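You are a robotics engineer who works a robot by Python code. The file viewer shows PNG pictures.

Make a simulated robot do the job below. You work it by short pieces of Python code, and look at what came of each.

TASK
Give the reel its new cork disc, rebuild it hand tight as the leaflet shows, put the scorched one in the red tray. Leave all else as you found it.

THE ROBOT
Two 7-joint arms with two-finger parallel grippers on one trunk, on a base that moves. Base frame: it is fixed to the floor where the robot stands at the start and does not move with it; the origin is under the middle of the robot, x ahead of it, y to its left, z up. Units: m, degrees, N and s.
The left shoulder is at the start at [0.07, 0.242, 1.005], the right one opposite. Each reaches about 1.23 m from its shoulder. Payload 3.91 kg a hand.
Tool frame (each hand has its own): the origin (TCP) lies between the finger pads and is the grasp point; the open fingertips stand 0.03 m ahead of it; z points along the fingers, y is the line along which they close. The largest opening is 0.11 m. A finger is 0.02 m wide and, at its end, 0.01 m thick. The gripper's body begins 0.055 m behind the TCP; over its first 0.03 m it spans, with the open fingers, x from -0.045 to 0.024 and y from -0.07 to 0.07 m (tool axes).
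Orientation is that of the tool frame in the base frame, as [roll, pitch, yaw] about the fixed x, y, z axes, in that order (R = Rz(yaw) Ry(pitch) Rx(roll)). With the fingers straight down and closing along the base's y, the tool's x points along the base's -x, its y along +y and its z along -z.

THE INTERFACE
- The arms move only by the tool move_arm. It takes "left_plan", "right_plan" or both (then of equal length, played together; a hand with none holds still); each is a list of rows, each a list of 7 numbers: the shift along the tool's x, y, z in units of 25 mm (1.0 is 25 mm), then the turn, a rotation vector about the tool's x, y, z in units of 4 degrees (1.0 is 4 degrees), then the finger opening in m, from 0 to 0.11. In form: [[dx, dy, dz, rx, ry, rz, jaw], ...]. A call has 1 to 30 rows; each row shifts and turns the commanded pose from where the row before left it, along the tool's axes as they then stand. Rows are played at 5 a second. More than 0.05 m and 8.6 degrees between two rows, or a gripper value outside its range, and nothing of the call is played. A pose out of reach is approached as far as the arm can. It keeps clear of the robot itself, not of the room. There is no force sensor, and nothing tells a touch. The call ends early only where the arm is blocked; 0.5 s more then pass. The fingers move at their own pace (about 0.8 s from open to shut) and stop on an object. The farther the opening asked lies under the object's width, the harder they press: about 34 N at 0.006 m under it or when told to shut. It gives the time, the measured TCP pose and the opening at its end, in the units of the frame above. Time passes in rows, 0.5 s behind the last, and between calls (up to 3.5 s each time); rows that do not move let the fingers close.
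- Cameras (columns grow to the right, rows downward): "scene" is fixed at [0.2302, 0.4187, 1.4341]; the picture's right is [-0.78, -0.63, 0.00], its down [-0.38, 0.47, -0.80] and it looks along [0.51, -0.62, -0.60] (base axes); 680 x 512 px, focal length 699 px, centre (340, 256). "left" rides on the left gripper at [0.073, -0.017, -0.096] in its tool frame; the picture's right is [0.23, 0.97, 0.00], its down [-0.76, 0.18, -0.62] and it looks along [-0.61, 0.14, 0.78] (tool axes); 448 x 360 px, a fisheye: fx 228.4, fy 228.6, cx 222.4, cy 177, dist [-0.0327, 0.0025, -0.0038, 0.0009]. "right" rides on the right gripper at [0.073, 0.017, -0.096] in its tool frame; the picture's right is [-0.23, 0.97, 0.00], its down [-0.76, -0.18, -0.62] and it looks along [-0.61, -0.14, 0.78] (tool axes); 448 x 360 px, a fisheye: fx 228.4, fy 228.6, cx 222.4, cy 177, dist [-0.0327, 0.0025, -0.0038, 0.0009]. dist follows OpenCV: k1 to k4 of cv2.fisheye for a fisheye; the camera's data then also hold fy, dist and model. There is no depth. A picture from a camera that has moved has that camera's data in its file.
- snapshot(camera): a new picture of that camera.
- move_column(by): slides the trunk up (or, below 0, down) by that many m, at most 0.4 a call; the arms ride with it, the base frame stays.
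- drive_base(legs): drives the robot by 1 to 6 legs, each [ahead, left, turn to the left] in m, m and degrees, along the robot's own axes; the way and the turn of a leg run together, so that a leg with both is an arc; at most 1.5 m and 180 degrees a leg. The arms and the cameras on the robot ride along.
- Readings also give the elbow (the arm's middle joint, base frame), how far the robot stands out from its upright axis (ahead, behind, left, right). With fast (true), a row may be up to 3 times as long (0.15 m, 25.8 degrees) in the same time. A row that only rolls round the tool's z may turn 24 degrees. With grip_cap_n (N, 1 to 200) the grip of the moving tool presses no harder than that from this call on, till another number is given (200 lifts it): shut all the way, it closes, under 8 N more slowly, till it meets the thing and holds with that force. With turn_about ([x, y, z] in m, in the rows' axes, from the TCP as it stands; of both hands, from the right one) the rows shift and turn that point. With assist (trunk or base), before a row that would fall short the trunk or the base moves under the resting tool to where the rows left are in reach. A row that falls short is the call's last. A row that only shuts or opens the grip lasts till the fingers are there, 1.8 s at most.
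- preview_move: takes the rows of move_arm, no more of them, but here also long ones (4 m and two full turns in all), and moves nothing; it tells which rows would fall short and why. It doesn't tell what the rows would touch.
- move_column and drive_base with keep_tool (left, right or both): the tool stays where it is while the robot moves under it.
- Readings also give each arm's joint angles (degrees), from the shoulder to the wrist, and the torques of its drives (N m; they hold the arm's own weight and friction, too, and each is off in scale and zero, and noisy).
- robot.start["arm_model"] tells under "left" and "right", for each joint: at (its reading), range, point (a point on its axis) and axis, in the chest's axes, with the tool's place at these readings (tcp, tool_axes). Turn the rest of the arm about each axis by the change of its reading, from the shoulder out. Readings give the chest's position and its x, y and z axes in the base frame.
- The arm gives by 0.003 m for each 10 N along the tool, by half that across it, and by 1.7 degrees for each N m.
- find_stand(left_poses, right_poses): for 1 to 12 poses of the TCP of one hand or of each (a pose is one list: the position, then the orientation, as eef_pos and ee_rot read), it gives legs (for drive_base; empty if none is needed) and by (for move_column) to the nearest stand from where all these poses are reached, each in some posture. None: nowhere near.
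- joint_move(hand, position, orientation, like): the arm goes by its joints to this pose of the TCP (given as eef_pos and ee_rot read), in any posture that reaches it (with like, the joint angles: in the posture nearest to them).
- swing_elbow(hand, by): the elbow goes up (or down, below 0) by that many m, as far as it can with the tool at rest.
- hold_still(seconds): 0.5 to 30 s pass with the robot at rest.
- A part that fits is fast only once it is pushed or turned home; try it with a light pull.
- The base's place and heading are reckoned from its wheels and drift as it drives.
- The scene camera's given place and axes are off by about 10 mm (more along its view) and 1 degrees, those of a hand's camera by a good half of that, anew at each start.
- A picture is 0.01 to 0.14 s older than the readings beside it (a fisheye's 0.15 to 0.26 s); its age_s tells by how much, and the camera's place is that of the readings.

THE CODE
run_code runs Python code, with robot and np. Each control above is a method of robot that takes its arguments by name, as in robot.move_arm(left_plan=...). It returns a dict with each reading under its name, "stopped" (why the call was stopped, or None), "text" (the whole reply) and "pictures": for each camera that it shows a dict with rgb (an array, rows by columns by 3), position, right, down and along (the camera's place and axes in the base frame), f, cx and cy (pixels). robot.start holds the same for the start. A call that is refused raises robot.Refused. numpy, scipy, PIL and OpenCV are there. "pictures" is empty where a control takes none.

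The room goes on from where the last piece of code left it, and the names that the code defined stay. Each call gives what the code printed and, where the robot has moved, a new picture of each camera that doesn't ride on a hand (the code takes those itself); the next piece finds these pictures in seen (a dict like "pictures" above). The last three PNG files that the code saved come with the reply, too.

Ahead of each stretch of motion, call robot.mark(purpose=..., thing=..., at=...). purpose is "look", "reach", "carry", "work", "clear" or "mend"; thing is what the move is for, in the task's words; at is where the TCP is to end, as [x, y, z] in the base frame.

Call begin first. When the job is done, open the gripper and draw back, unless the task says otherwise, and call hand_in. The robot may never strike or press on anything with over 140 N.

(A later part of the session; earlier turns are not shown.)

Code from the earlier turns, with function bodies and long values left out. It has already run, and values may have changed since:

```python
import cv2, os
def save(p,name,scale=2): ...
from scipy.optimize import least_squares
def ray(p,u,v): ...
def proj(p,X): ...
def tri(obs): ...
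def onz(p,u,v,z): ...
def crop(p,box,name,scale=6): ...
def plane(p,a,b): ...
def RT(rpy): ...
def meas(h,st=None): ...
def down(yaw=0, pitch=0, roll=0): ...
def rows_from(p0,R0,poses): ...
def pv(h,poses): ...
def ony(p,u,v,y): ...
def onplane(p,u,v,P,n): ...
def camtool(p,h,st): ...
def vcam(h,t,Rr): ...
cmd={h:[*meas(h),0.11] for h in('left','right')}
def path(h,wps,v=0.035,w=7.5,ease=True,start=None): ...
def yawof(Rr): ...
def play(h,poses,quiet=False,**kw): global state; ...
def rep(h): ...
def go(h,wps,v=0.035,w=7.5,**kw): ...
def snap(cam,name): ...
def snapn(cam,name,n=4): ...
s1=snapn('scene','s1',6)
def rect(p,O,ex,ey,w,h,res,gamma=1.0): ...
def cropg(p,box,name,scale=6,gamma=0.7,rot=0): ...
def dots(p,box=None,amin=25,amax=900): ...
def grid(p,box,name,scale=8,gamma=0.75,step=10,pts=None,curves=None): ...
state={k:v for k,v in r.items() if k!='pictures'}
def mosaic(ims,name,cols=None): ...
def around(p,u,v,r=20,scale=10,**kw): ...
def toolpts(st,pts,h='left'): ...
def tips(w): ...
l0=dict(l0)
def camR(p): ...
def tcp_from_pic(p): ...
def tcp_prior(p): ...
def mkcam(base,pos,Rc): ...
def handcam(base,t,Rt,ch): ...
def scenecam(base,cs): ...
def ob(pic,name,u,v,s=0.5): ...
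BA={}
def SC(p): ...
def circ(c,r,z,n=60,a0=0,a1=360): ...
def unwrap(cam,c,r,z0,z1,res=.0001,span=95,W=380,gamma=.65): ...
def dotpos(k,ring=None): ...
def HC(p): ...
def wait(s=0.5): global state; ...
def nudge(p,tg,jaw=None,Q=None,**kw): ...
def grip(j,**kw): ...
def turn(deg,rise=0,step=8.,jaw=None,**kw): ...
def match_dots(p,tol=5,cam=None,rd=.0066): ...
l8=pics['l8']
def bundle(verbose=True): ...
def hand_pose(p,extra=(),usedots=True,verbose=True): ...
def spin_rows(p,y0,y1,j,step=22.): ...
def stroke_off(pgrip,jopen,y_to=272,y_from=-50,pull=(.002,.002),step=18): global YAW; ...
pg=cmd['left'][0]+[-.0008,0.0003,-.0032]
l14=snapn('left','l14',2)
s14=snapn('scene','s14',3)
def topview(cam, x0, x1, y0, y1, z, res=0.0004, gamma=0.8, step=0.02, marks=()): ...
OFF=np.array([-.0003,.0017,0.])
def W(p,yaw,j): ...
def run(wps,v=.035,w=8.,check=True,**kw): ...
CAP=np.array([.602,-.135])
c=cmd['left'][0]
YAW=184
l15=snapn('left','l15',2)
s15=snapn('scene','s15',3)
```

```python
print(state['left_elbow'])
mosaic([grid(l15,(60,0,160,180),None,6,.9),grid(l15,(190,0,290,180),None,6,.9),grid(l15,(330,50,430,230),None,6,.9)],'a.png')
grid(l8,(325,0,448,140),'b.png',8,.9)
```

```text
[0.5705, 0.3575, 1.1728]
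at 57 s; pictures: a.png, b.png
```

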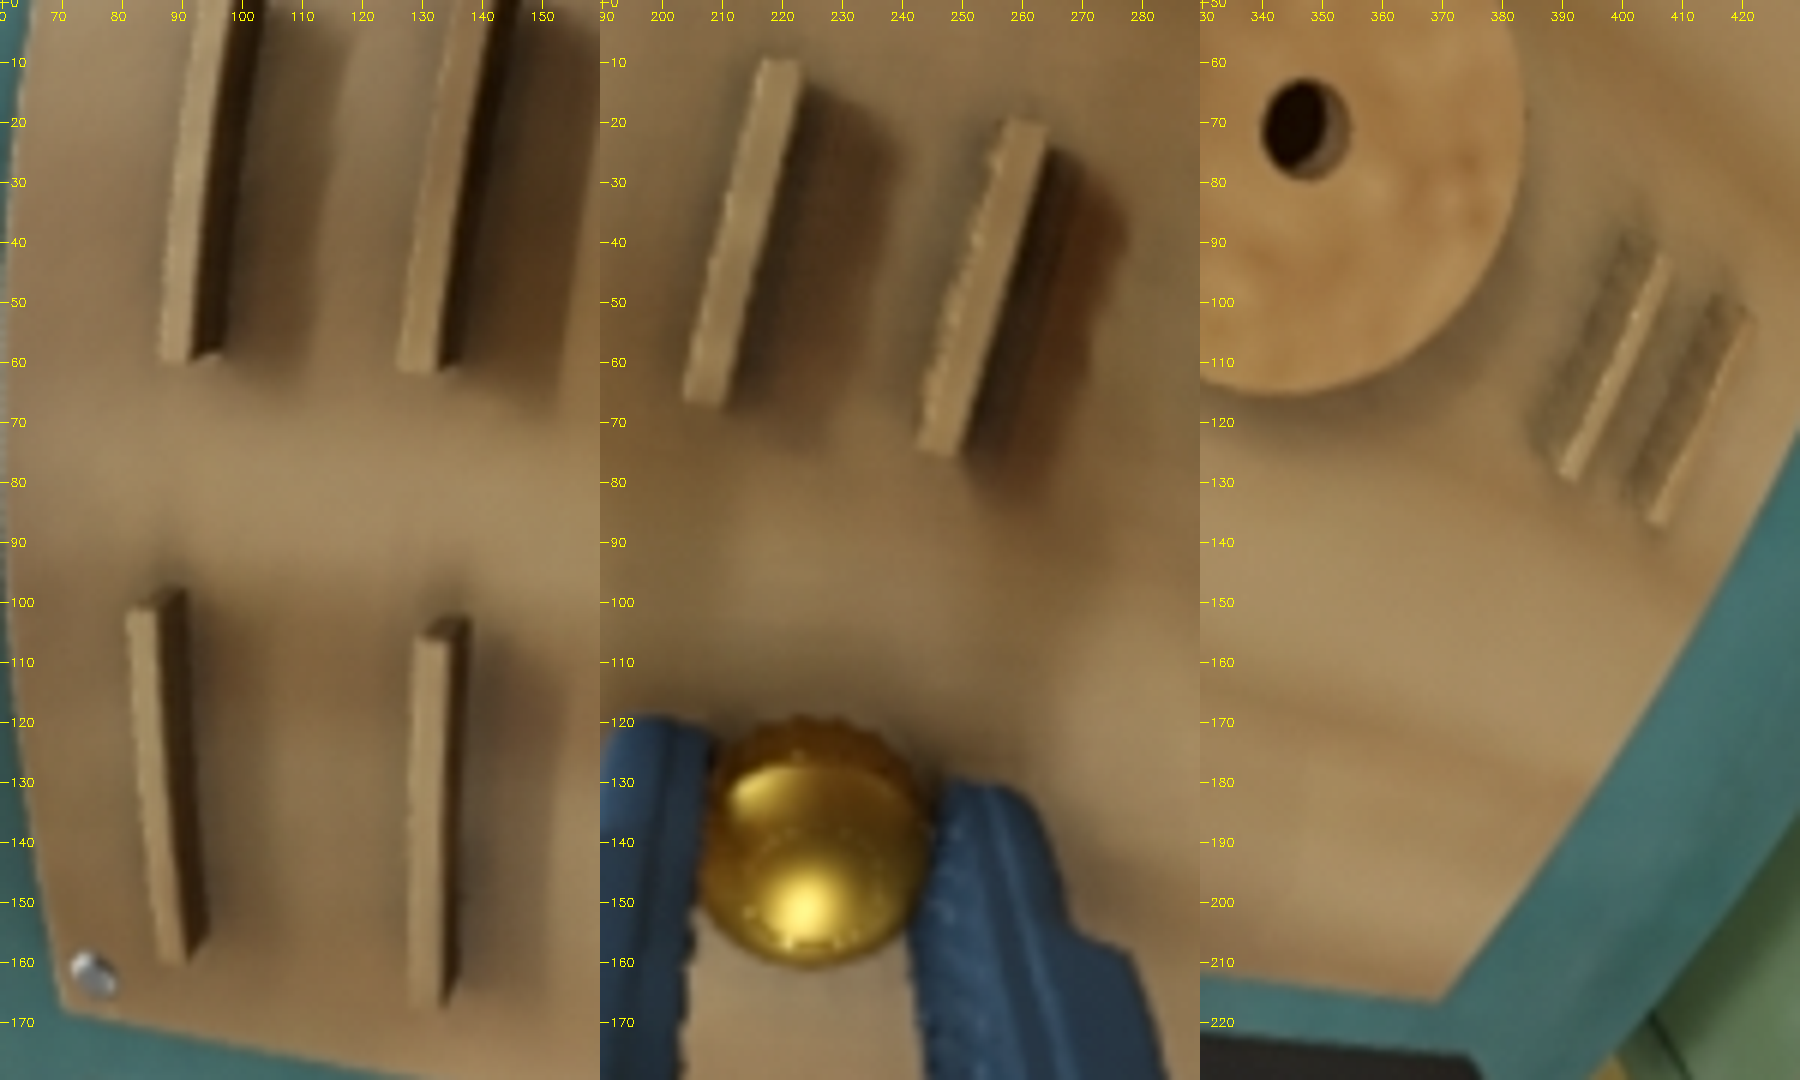

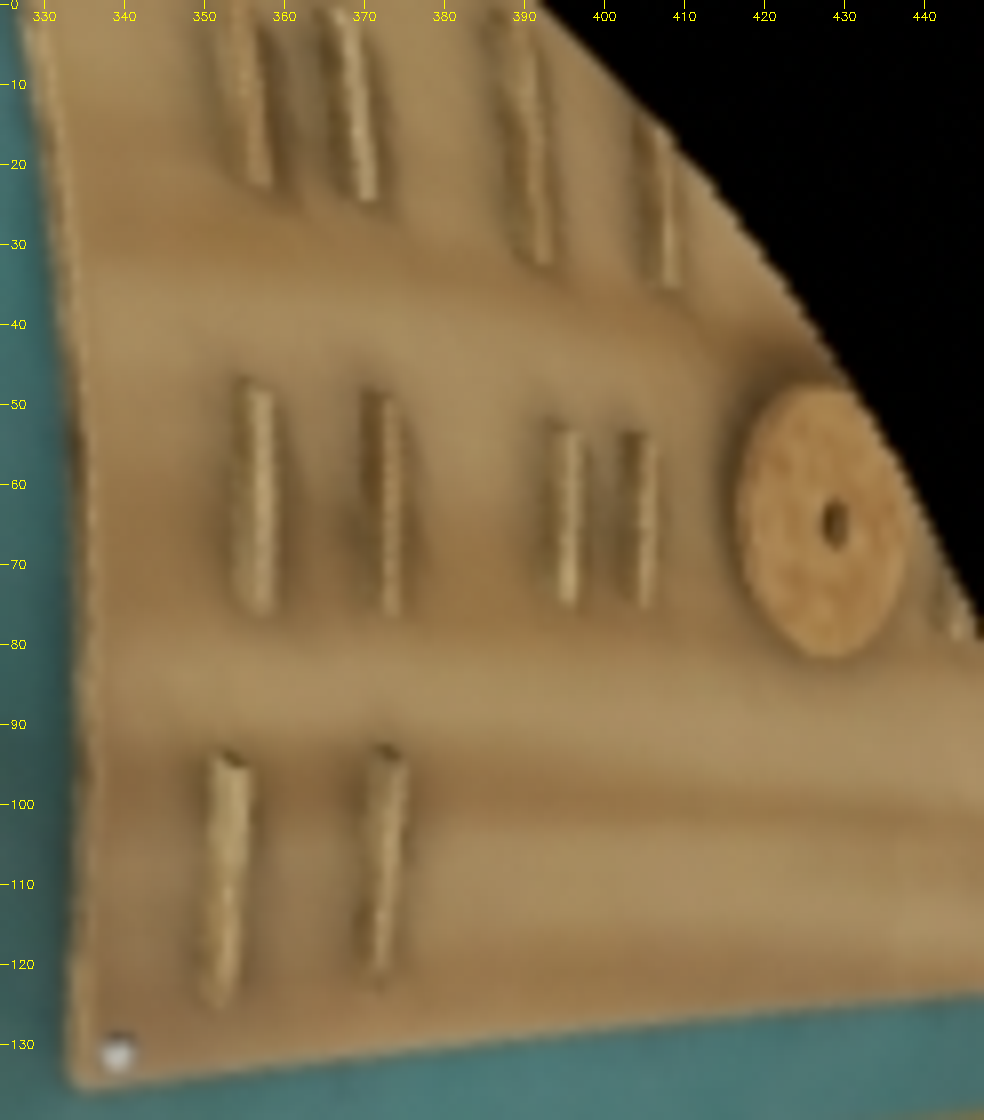

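```python
def obs(pic,s,sig=.6):
    for it in s.split(';'):
        n,u,v=it.split();ob(pic,n,float(u),float(v),sig)
obs('l15','A1f 83.3 101;A1n 88.7 160.3;A2f 131.5 106;A2n 130.5 167.7;B1n 89 60;B2n 129 61.5;E1f 219.8 9.5;E1n 207 67;E2f 260.5 20;E2n 245.8 75.3;F1f 407 92;F1n 390.5 129.3;F2f 420.8 102;F2n 405.3 137;cork 347.3 71.3;sNL 75.3 162;cNL 70 168.5;cNR 369.7 216.8',.5)
obs('S','A1f 327.8 353.5;A1n 361.5 370.7;A2f 345.7 336.8;A2n 377.5 352.5;B1f 284 329;B1n 309.8 342.3;B2f 298 316;B2n 323.5 329;E1f 321.3 298.3;E1n 342.7 308;E2f 331.5 290;E2n 352.7 299.5;F1f 381.3 248;F1n 399.5 255.5;F2f 387.5 240;F2n 407.3 247.8;C1f 242.8 307;C1n 262.5 315.5;C2f 253.8 297;C2n 274.5 307;D1f 268.5 279.5;D1n 298.5 292.3;D2f 286 265.3;D2n 315 278.5')
obs('l8','A1f 353.7 95.5;A1n 351.8 125.3;A2f 373.7 94.7;A2n 371.8 122.5;B1f 357.3 48.3;B1n 357.3 76.3;B2f 372.7 49;B2n 373.5 76.5;E1f 395.8 53;E1n 395.5 75.3;E2f 405.3 53.8;E2n 405 75.5;C1n 357.3 22.5;C2n 370.5 24.7;D1n 392.5 32.5;D2n 408.5 35.5')
obs('l0','C1n 147.8 50.3;C1f 146 75.5;C2n 131 50.3;C2f 130.2 75.3;D1n 103 46.3;D1f 103.5 80;D2n 80.8 48.5;D2f 81.5 81;B1f 152.3 23.3;B2f 131.5 23.8;E1f 99.3 24.7;E2f 86.2 26.2')
bundle()
SL={k:np.mean([BA['pts'][k+e] for e in('1f','1n','2f','2n')],0) for k in 'ABCDEF'};print({k:v.round(4).tolist() for k,v in SL.items()})
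```

```text
cost 44.7 n 403 
hand [-4.2 -1.9 -4.5] [0.18 0.34 0.55] sd [0.5 0.4 0.6] 
scene [ 8.7 -1.1 -5.2] [ 0.48  0.72 -0.67] 
ring [0.6368 0.1429 0.9307 0.039  2.1704] sd [0.3 0.3 0.7 0.1] fg [-0.33  0.52  0.02]
[('l8', 'cNL', [1.1, 0.1]), ('l8', 'E2f', [-0.3, 0.8]), ('l2', 'scene(1, 1)', [-0.8, -0.3]), ('l2', 'scene(-1, 1)', [-0.3, 1.8]), ('l2', 'scene(1, -1)', [-0.8, -0.8])]
{'A1f': [0.6121, -0.0359, 0.8546], 'A1n': [0.5648, -0.0396, 0.8548], 'A2f': [0.6146, -0.0716, 0.8544], 'A2n': [0.5684, -0.0752, 0.8556], 'B1f': [0.6799, -0.0349, 0.8548], 'B1n': [0.6404, -0.0379, 0.8544], 'B2f': [0.682, -0.0617, 0.8556], 'B2n': [0.6427, -0.0658, 0.8552], 'C1f': [0.7497, -0.0339, 0.8517], 'C1n': [0.7155, -0.0345, 0.8563], 'C2f': [0.7509, -0.055, 0.854], 'C2n': [0.7168, -0.0574, 0.8547], 'D1f': [0.7605, -0.0933, 0.8549], 'D1n': [0.7129, -0.0983, 0.855], 'D2f': [0.763, -0.1297, 0.8561], 'D2n': [0.7158, -0.1343, 0.8545], 'E1f': [0.6825, -0.1073, 0.8551], 'E1n': [0.6489, -0.1104, 0.8557], 'E2f': [0.6839, -0.1293, 0.8539], 'E2n': [0.6505, -0.1322, 0.8549], 'F1f': [0.693, -0.252, 0.8498], 'F1n': [0.6591, -0.2487, 0.8554], 'F2f': [0.6944, -0.2686, 0.8541], 'F2n': [0.6609, -0.2702, 0.8558], 'bFL': [0.7452, 0.1995, 0.8508], 'bFR': [0.7525, 0.1037, 0.8508], 'bNL': [0.5902, 0.1871, 0.8508], 'bNR': [0.5976, 0.0918, 0.8508], 'cFL': [0.7722, 0.0034, 0.8468], 'cFR': [0.795, -0.2954, 0.8468], 'cNL': [0.5436, -0.0145, 0.8468], 'cNR': [0.566, -0.3131, 0.8468], 'cork': [0.6779, -0.1857, 0.8609], 'gBL': [0.815, 0.2424, 0.8515], 'gBR': [0.8292, -0.1623, 0.8469], 'pFL': [0.7578, 0.2104, 0.843], 'sFR': [0.7874, -0.2883, 0.8472], 'sNL': [0.5522, -0.0216, 0.8472], 'tab': [0.5331, -0.4175, 0.8295]}
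{'l0': ([0.2, -0.0, 0.5], [-0.04, 0.03, -0.02]), 'l15': ([0.4, 0.1, 0.2], [0.03, -0.02, -0.02]), 'l2': ([0.2, -0.2, -0.2], [0.07, -0.14, 0.39]), 'l4': ([-0.2, 0.4, -0.2], [0.01, 0.0, 0.06]), 'l5': ([-0.3, 0.2, 0.2], [0.01, 0.01, 0.1]), 'l7': ([0.3, -0.6, -0.0], [-0.06, 0.0, -2.82]), 'l8': ([-0.5, 0.1, -0.3], [0.0, 0.09, -2.95]), 'l9': ([-0.2, 0.1, -0.1], [0.01, -0.0, -2.87])}
{'l0': [0.7413, 0.0633, 1.0325], 'l15': [0.6061, -0.1341, 0.8803], 'l2': [0.6371, 0.1503, 1.0668], 'l4': [0.6339, 0.1416, 1.0209], 'l5': [0.6365, 0.1434, 1.0224], 'l7': [0.6372, 0.1431, 1.0225], 'l8': [0.6366, 0.143, 1.0229], 'l9': [0.637, 0.1425, 1.0232]}
{'A': [0.59, -0.0556, 0.8548], 'B': [0.6612, -0.0501, 0.855], 'C': [0.7332, -0.0452, 0.8542], 'D': [0.7381, -0.1139, 0.8551], 'E': [0.6665, -0.1198, 0.8549], 'F': [0.6769, -0.2599, 0.8538]}
at 57 s; pictures: none, as the robot has not moved
```

```python
AX=BA['ring'][:2].copy()
def fit_star(cam,px,z0=.989,c=None,fixz=False):
    # px: tip corners in the picture
    def f(x):
        P=np.array([onz(cam,u,v,z0 if fixz else x[0]) for u,v in px])[:,:2];cc=x[4:6];D=P-cc;r=np.hypot(*D.T);a=np.degrees(np.arctan2(D[:,1],D[:,0]))
        e=(a-x[2]+36)%72-36
        return np.r_[(r-x[1])*1e3,np.radians(np.abs(e)-x[3])*r*1e3,((cc-c)*1e4 if c is not None else [0,0])]
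    best=None
    for a0 in(0,24,48):
        cc=np.mean([onz(cam,u,v,z0)[:2] for u,v in px],0)
        s=least_squares(f,[z0,.029,a0,10,*cc],diff_step=None,x_scale=[1e-3,1e-3,1,1,1e-3,1e-3])
        if (best is None or s.cost<best.cost) and s.x[3]<18: best=s
    return best.x.round(4),round(best.cost,2)
def onz(p,u,v,z):
    o,d=ray(p,u,v); return o+d*(z-o[2])/d[2]
spx=[(179.8,320.5),(191.3,320.7),(211,330.8),(213.5,338.5),(200.8,357.5),(191.3,362),(162.3,361.8),(154,357),(150.5,338.3),(155,331.5)]
print(fit_star(SC(s15),spx,c=AX))
for z in(.989,.992,.995,.998): print(z,proj(SC(s15),[*AX,z]).round(1))
print([np.hypot(*(onz(SC(s15),u,v,.9895)[:2]-AX)).round(4) for u,v in[(173.8,332.5),(192.6,332.3),(196.7,345),(178.3,353.3),(164.5,345)]])
```

```text
(array([ 0.9887,  0.0289, 22.4722, 10.1102,  0.6368,  0.1429]), np.float64(1.11))
0.989 [181.  341.3]
0.992 [180.6 338.8]
0.995 [180.2 336.4]
0.998 [179.8 333.9]
[np.float64(0.0139), np.float64(0.0144), np.float64(0.0159), np.float64(0.016), np.float64(0.0148)]
at 57 s; pictures: none, as the robot has not moved
```

```python
c=cmd['left'][0]+[0,0,-.0012]
play('left',[(c,down(YAW),0.),(c,down(YAW),.038)])
l16=snapn('left','l16',2)
robot.mark(purpose='reach',thing='star wheel',at=[*AX,1.0095])
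wps=[(c+[0,0,.02],down(184),.04),W([.612,-.09,.98],130,.05),W([.628,.03,1.055],40,.07),W([.636,.125,1.058],-35,.076),W([*AX,1.048],-49.5,.076),W([*AX,1.0095],-49.5,.076)]
ps=path('left',wps,[.015,.035,.035,.035,.02,.012],16.);print(len(ps))
play('left',ps,fast=True);YAW=-49.5
l17=snapn('left','l17',2);s17=snapn('scene','s17',3);t,Rt=hand_pose(l17)
mosaic([grid(l17,(150,50,300,200),None,5,.6),grid(s17,(120,290,240,400),None,6,.6,pts=proj(SC(s17),t+Rt.apply(tips(state['left_grip_width']))))],'b.png')
```

```text
left t 57.9 pos [ 0.6042 -0.1342  0.8791] err mm [1.9 2.5 1.8] rot err [ 0.01 -0.2   0.3 ] yaw -175.7 grip 0.0374 
   q [109.5, 16.2, -102.6, 111.3, -75.4, 76.9, 95.8] tau [42.81, -0.69, 16.35, -2.36, 0.6, 0.1, -0.08]
21
left t 63.2 pos [0.6375 0.1436 1.01  ] err mm [0.4 2.4 0.5] rot err [ 0.07 -0.08  0.5 ] yaw -49.0 grip 0.0762 
   q [100.7, 45.7, -79.5, 117.9, -75.0, 102.1, -154.6] tau [40.45, -5.33, 18.64, -2.21, 0.49, -0.07, -0.04]
pose [0.6375 0.1439 1.0095] tilt [0.02 0.07] yaw -48.9 vs prior [-0.6 -0.4  0.2] n 5 cost 0.7 off [ 0.5  2.7 -0. ]
at 63 s; pictures: scene, b.png
```

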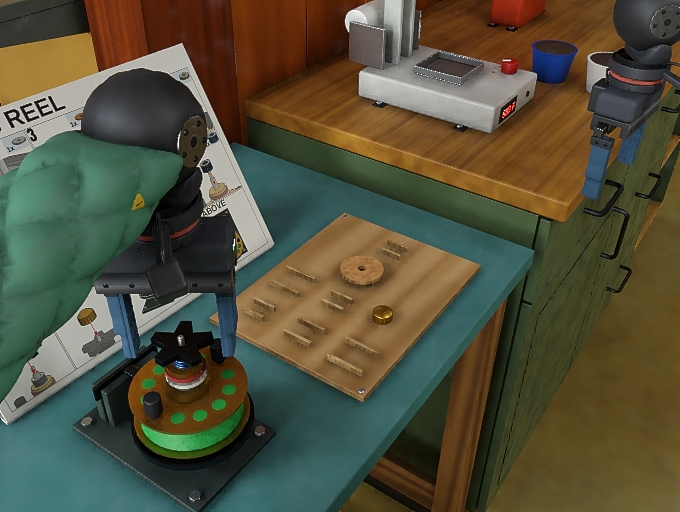

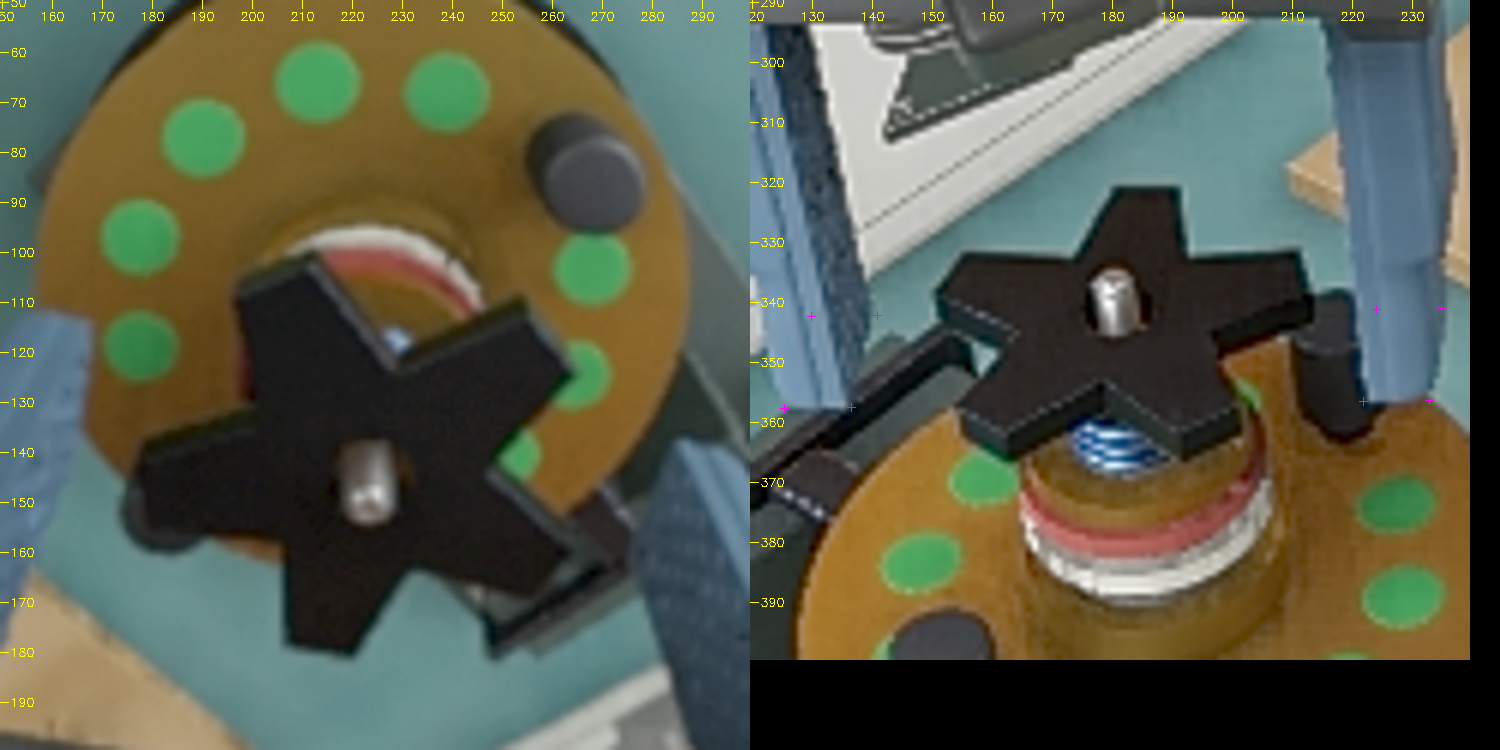

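```python
robot.mark(purpose='work',thing='star wheel',at=[*AX,1.015])
p=cmd['left'][0]+np.r_[AX-t[:2],0]
play('left',[(p,down(YAW),.066),(p,down(YAW),0.)])
l18=snapn('left','l18',2);hand_pose(l18)
r=turn(108,.0008);YAW+=108
l19=snapn('left','l19',2);s19=snapn('scene','s19',3);hand_pose(l19)
mosaic([grid(l18,(150,50,300,200),None,4,.6),grid(l19,(150,50,300,200),None,4,.6),grid(s19,(120,290,240,400),None,5,.6)],'b.png')
```

```text
left t 64.1 pos [0.6362 0.1437 1.0097] err mm [-0.1  3.5  0.2] rot err [ 0.14 -0.01  0.5 ] yaw -49.0 grip 0.056 
   q [100.7, 45.6, -79.5, 118.0, -74.9, 102.3, -154.3] tau [40.34, -7.7, 18.07, -1.5, 0.89, -0.51, -0.12]
pose [0.6361 0.1435 1.0092] tilt [-0.03  0.14] yaw -48.9 vs prior [-0.1 -0.2 -0.2] n 4 cost 0.2 off [-0.2  3.3 -0.3]
left t 67.3 pos [0.6362 0.1423 1.0097] err mm [-0.1  2.1 -0.6] rot err [0.1  0.17 0.4 ] yaw 58.9 grip 0.056 
   q [108.5, 46.1, -88.5, 117.8, -71.9, 96.8, -48.1] tau [42.48, -6.57, 20.72, -5.3, 0.35, 0.29, -0.16]
pose [0.6366 0.1421 1.0091] tilt [-0.17  0.  ] yaw 56.3 vs prior [ 0.2 -0.6 -0. ] n 4 cost 2.7 off [ 0.2  1.9 -1.2]
at 67 s; pictures: scene, b.png
```

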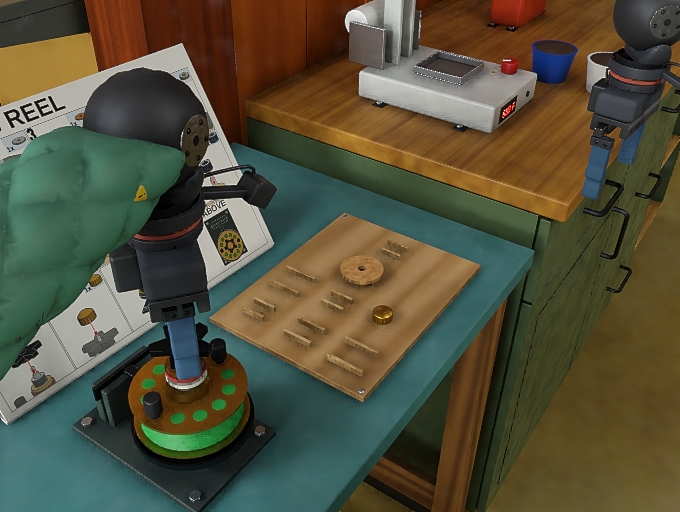

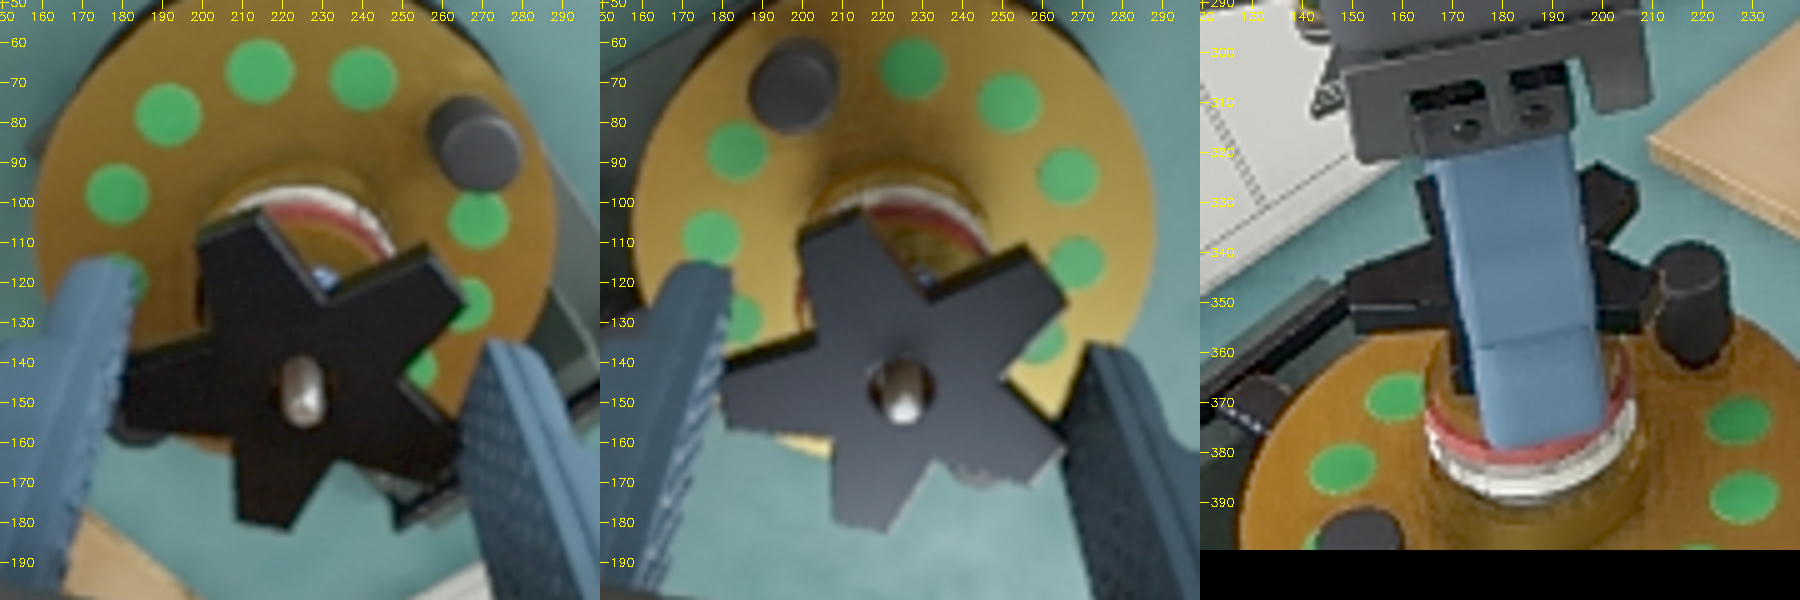

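```python
p=cmd['left'][0]+[0,0,.001]
ps=[(p,down(YAW+6),0.)]+spin_rows(p,YAW+6,274.5,0.,18)+[(p+[0,0,.001],down(274.5),0.)];YAW=274.5
play('left',ps)
l20=snapn('left','l20',2);s20=snapn('scene','s20',3);hand_pose(l20)
mosaic([grid(l20,(150,50,300,200),None,5,.6),grid(s20,(120,290,240,400),None,7,.6)],'b.png')
```

```text
left t 70.4 pos [0.6373 0.1433 1.0107] err mm [ 1.   3.1 -1.6] rot err [ 0.22 -0.18  0.4 ] yaw -85.1 grip 0.056 
   q [127.9, 43.7, -111.8, 118.0, -64.3, 83.1, 162.3] tau [41.49, -12.03, 21.45, -6.79, 0.76, -0.67, -0.05]
pose [0.6366 0.1436 1.0108] tilt [0.16 0.23] yaw -86.0 vs prior [0.1 0.3 0.1] n 5 cost 0.5 off [ 0.2  3.5 -1.5]
at 70 s; pictures: scene, b.png
```

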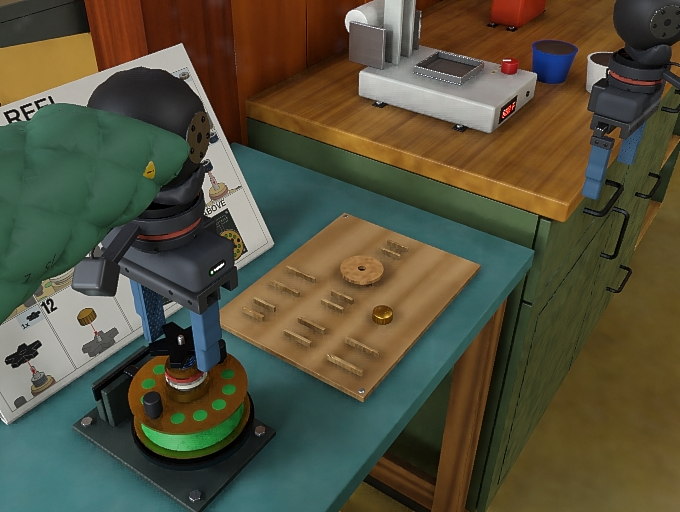

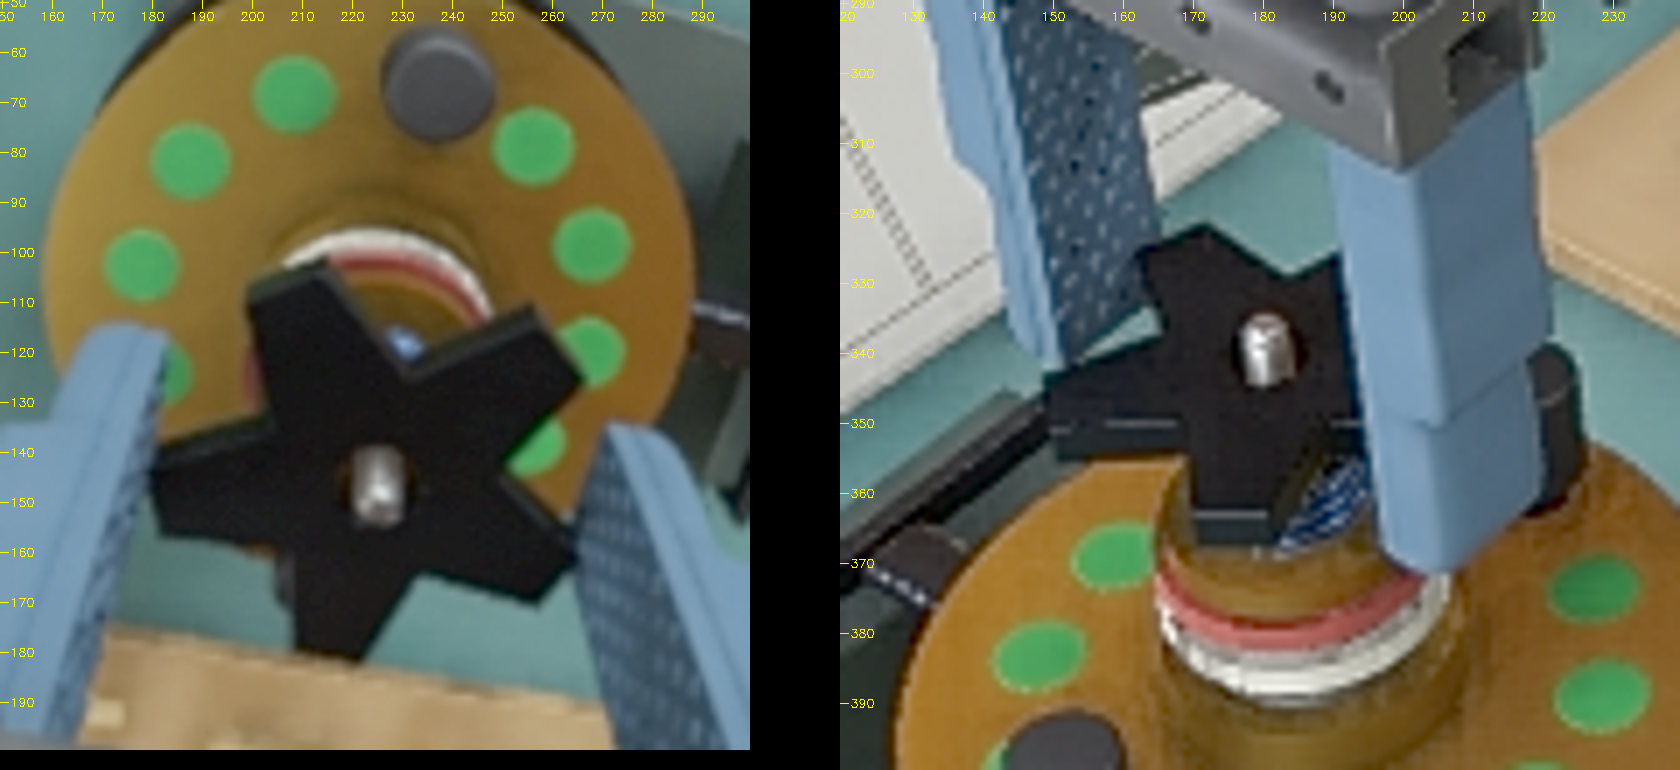

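```python
pg=cmd['left'][0]+[0,-.0004,-.0016]
stroke_off(pg,.072,y_to=274.5,y_from=-49.5,pull=(.002,.002))
l21=snapn('left','l21',2);s21=snapn('scene','s21',3);hand_pose(l21)
mosaic([grid(l21,(150,50,300,200),None,5,.6),grid(s21,(120,290,240,400),None,7,.6)],'b.png')
```

```text
left t 75.2 pos [0.6374 0.143  1.011 ] err mm [1.1 3.2 0.3] rot err [-0.15 -0.13  0.3 ] yaw -49.2 grip 0.056 
   q [101.1, 45.7, -79.5, 118.0, -74.7, 102.0, -154.6] tau [39.59, -7.23, 18.46, 0.67, 2.07, -0.16, -0.09]
left t 79.6 pos [0.6359 0.1424 1.0117] err mm [-0.4  2.6 -3. ] rot err [0.1  0.01 0.4 ] yaw -85.1 grip 0.056 
   q [128.0, 43.7, -111.7, 117.8, -63.9, 83.3, 162.3] tau [41.56, -12.09, 21.54, -4.39, 1.67, 0.2, 0.01]
pose [0.6368 0.1431 1.0123] tilt [-0.    0.15] yaw -86.2 vs prior [0.4 0.7 1. ] n 6 cost 1.9 off [ 0.4  3.3 -2.4]
at 80 s; pictures: scene, b.png
```

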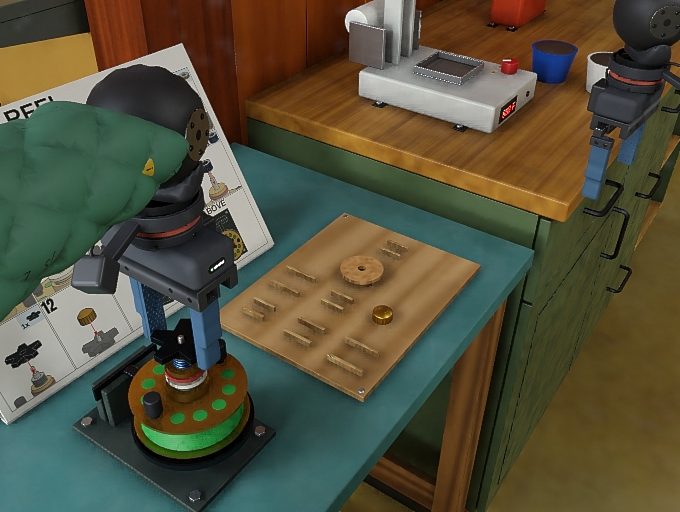

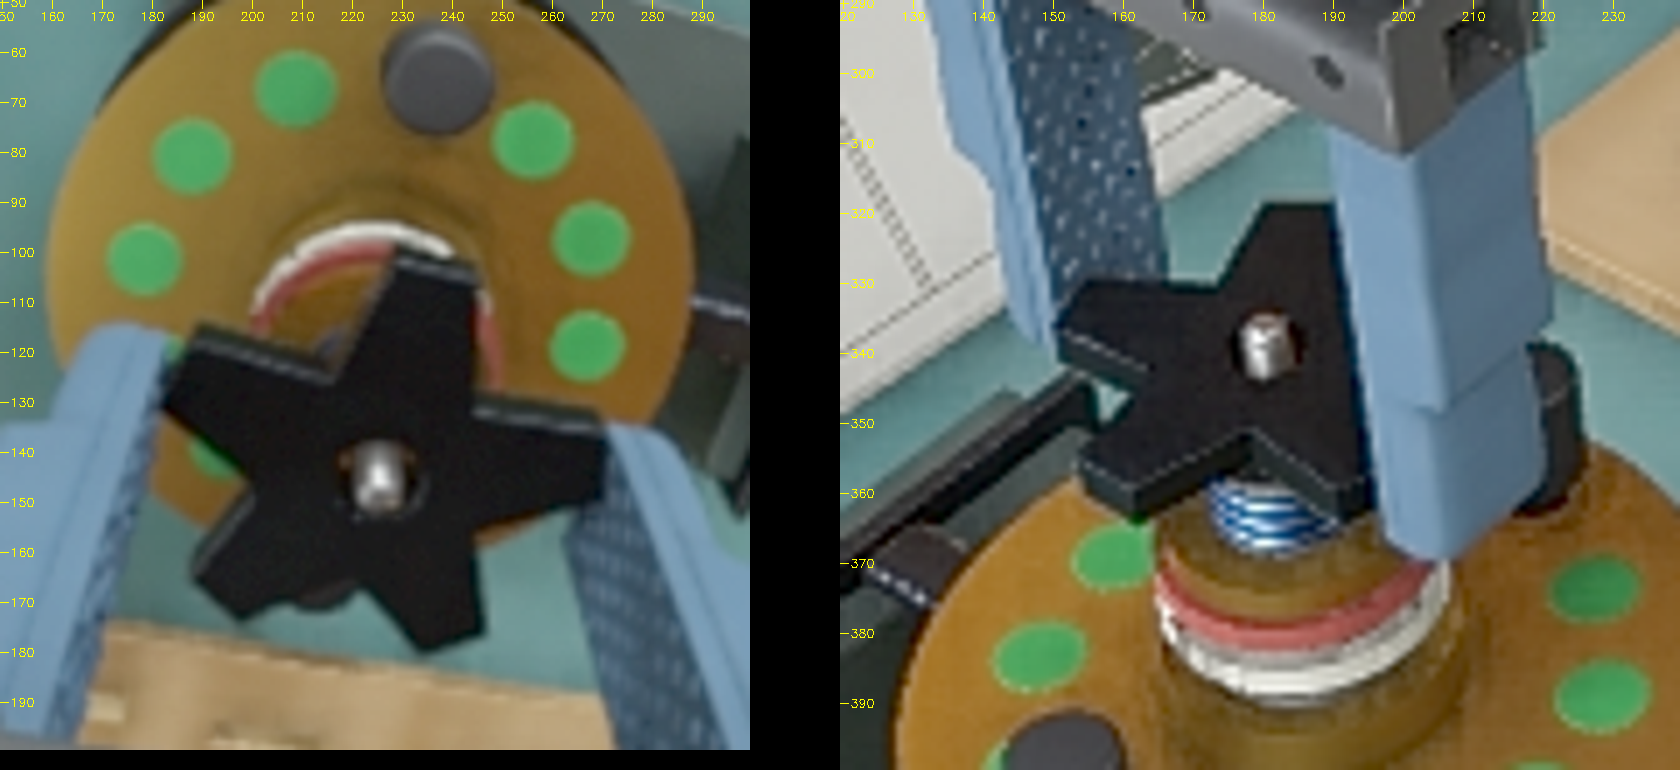

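```python
pg=cmd['left'][0]+[0,-.0003,-.0027]
stroke_off(pg,.072,y_to=274.5,y_from=-49.5,pull=(.002,.002))
l22=snapn('left','l22',2);s22=snapn('scene','s22',3);hand_pose(l22)
mosaic([grid(l22,(150,50,300,200),None,5,.6),grid(s22,(120,290,240,400),None,7,.6)],'b.png')
```

```text
left t 84.6 pos [0.636  0.142  1.0115] err mm [-0.3  2.5 -0.5] rot err [ 0.2  -0.23  0.4 ] yaw -49.1 grip 0.056 
   q [101.1, 45.5, -79.5, 117.9, -74.8, 102.4, -154.3] tau [41.21, -8.2, 19.48, -0.77, 1.7, -0.96, -0.1]
left t 89.3 pos [0.637  0.1433 1.0124] err mm [ 0.7  3.8 -3.6] rot err [ 0.21 -0.08  0.6 ] yaw -84.9 grip 0.056 
   q [128.2, 43.6, -111.8, 117.8, -63.9, 83.1, 162.5] tau [40.67, -12.69, 21.09, -7.05, 0.69, -0.56, 0.04]
pose [0.6367 0.1427 1.0134] tilt [0.08 0.22] yaw -84.9 vs prior [-0.   0.5  0.4] n 5 cost 0.5 off [ 0.4  3.2 -2.6]
at 89 s; pictures: scene, b.png
```

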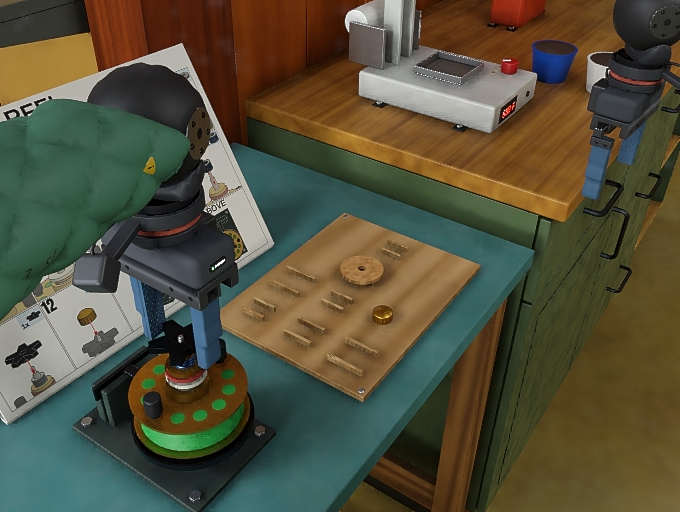

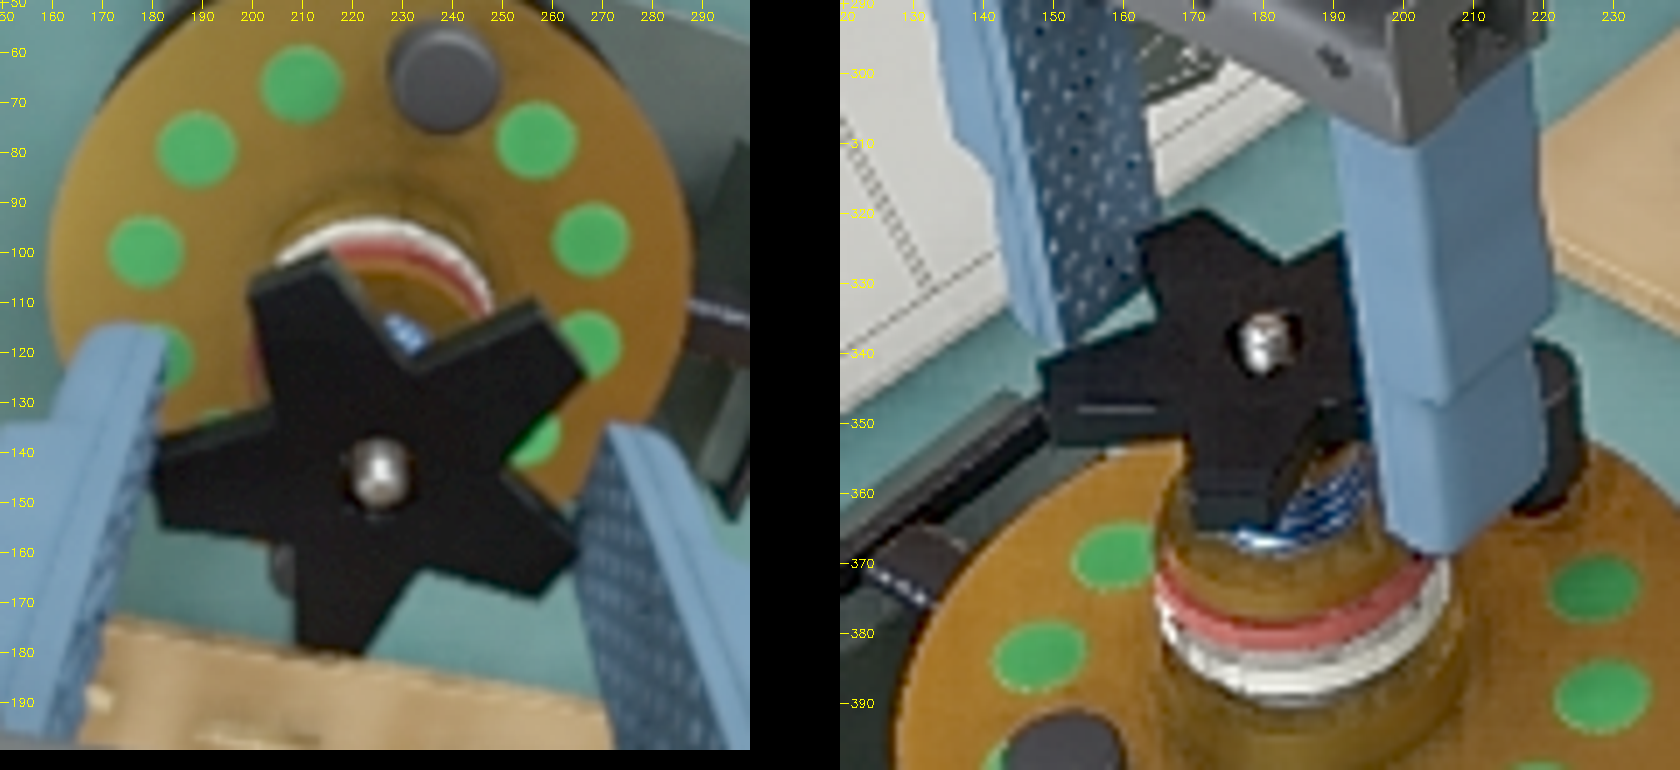

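```python
pg=cmd['left'][0]+[0,0,-.0026]
stroke_off(pg,.072,y_to=274.5,y_from=-49.5,pull=(.002,.002))
l23=snapn('left','l23',2);s23=snapn('scene','s23',3);hand_pose(l23)
mosaic([grid(l23,(150,50,300,200),None,5,.6),grid(s23,(120,290,240,400),None,7,.6)],'b.png')
```

```text
left t 94.0 pos [0.637  0.1433 1.0137] err mm [0.7 3.8 0.3] rot err [-0.   0.   0.5] yaw -49.0 grip 0.056 
   q [101.5, 45.5, -79.5, 117.5, -74.1, 102.4, -154.5] tau [39.89, -6.96, 18.45, -1.17, 0.78, -0.78, -0.03]
left t 98.4 pos [0.6366 0.1425 1.0155] err mm [ 0.3  3.  -1.9] rot err [0.2  0.02 0.3 ] yaw -85.2 grip 0.056 
   q [128.2, 43.5, -111.7, 117.6, -63.7, 83.4, 162.1] tau [39.65, -13.17, 20.44, -4.51, 1.24, -0.71, -0.07]
pose [0.6368 0.1426 1.0155] tilt [-0.05  0.24] yaw -86.5 vs prior [-0.2  0.3  0.1] n 6 cost 0.8 off [ 0.5  3.1 -1.9]
at 98 s; pictures: scene, b.png
```

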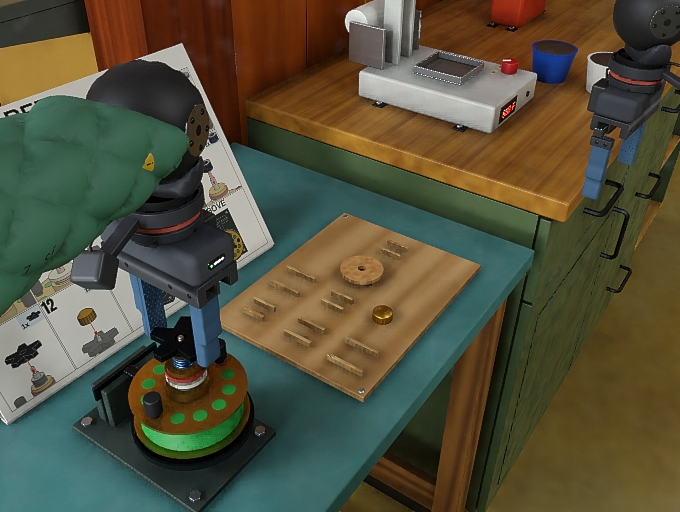

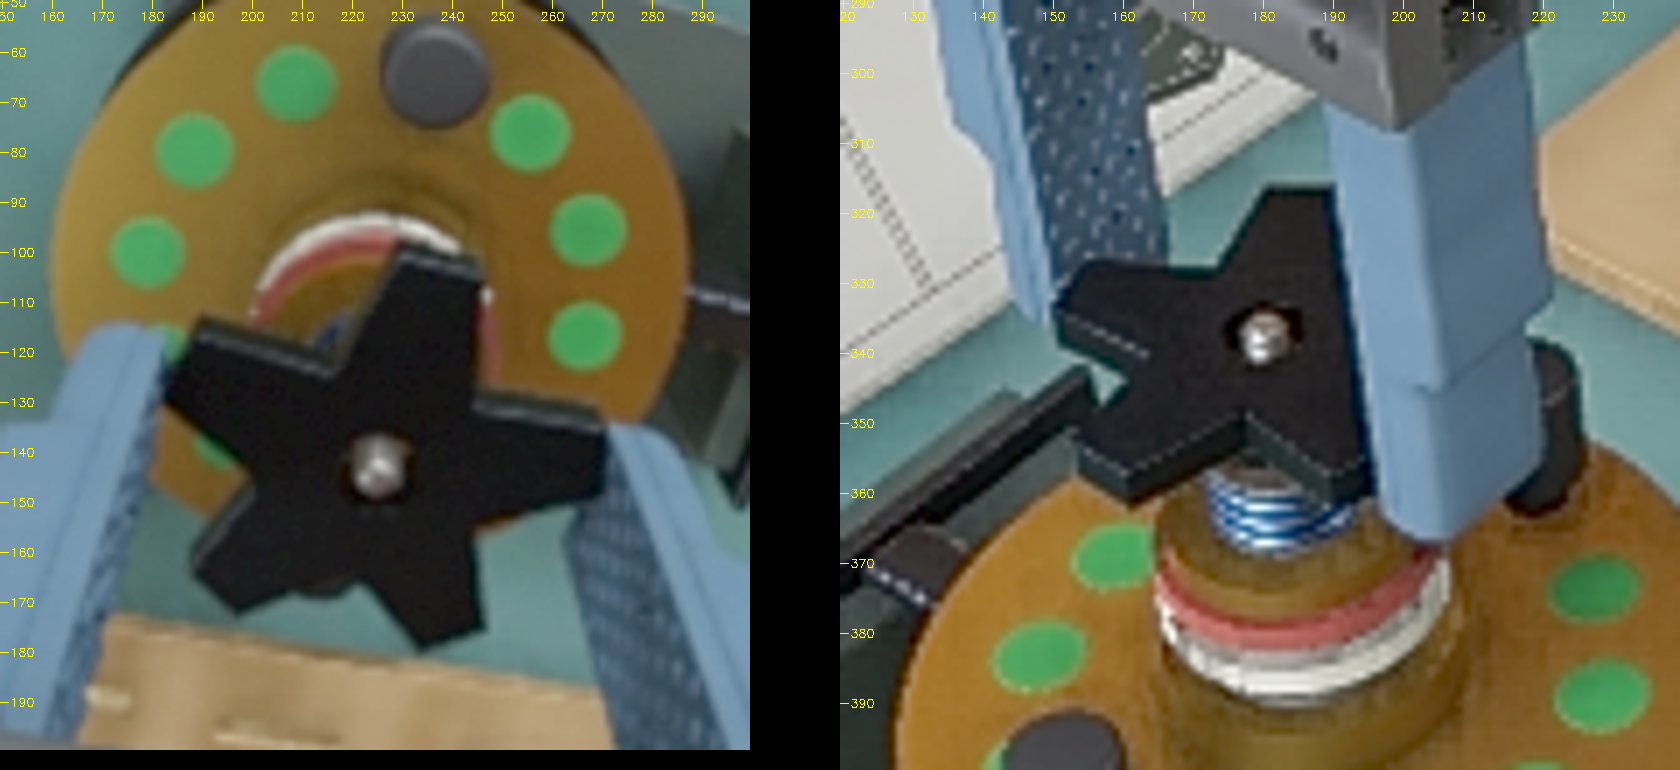

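```python
pg=cmd['left'][0]+[0,0,-.0026]
stroke_off(pg,.072,y_to=274.5,y_from=-49.5,pull=(.002,.0025))
l24=snapn('left','l24',2);s24=snapn('scene','s24',3);hand_pose(l24)
mosaic([grid(l24,(150,50,300,200),None,5,.6),grid(s24,(120,290,240,400),None,7,.6)],'b.png')
```

```text
left t 103.2 pos [0.6369 0.1418 1.0139] err mm [ 0.6  2.3 -0.9] rot err [ 0.27 -0.16  0.5 ] yaw -49.0 grip 0.056 
   q [101.2, 45.3, -79.3, 117.7, -74.6, 102.6, -154.1] tau [40.1, -8.41, 18.19, -0.56, 1.61, -0.77, -0.07]
left t 107.9 pos [0.6358 0.1425 1.0194] err mm [-0.5  3.   0.1] rot err [ 0.02 -0.2   0.8 ] yaw -84.7 grip 0.056 
   q [128.5, 43.5, -111.8, 117.5, -63.4, 83.3, 162.3] tau [36.63, -12.13, 17.39, -6.47, 0.51, 0.07, -0.08]
pose [0.6358 0.1424 1.0199] tilt [0.09 0.02] yaw -84.7 vs prior [-0.   0.3  0. ] n 5 cost 0.1 off [-0.6  2.9  0.6]
at 108 s; pictures: scene, b.png
```

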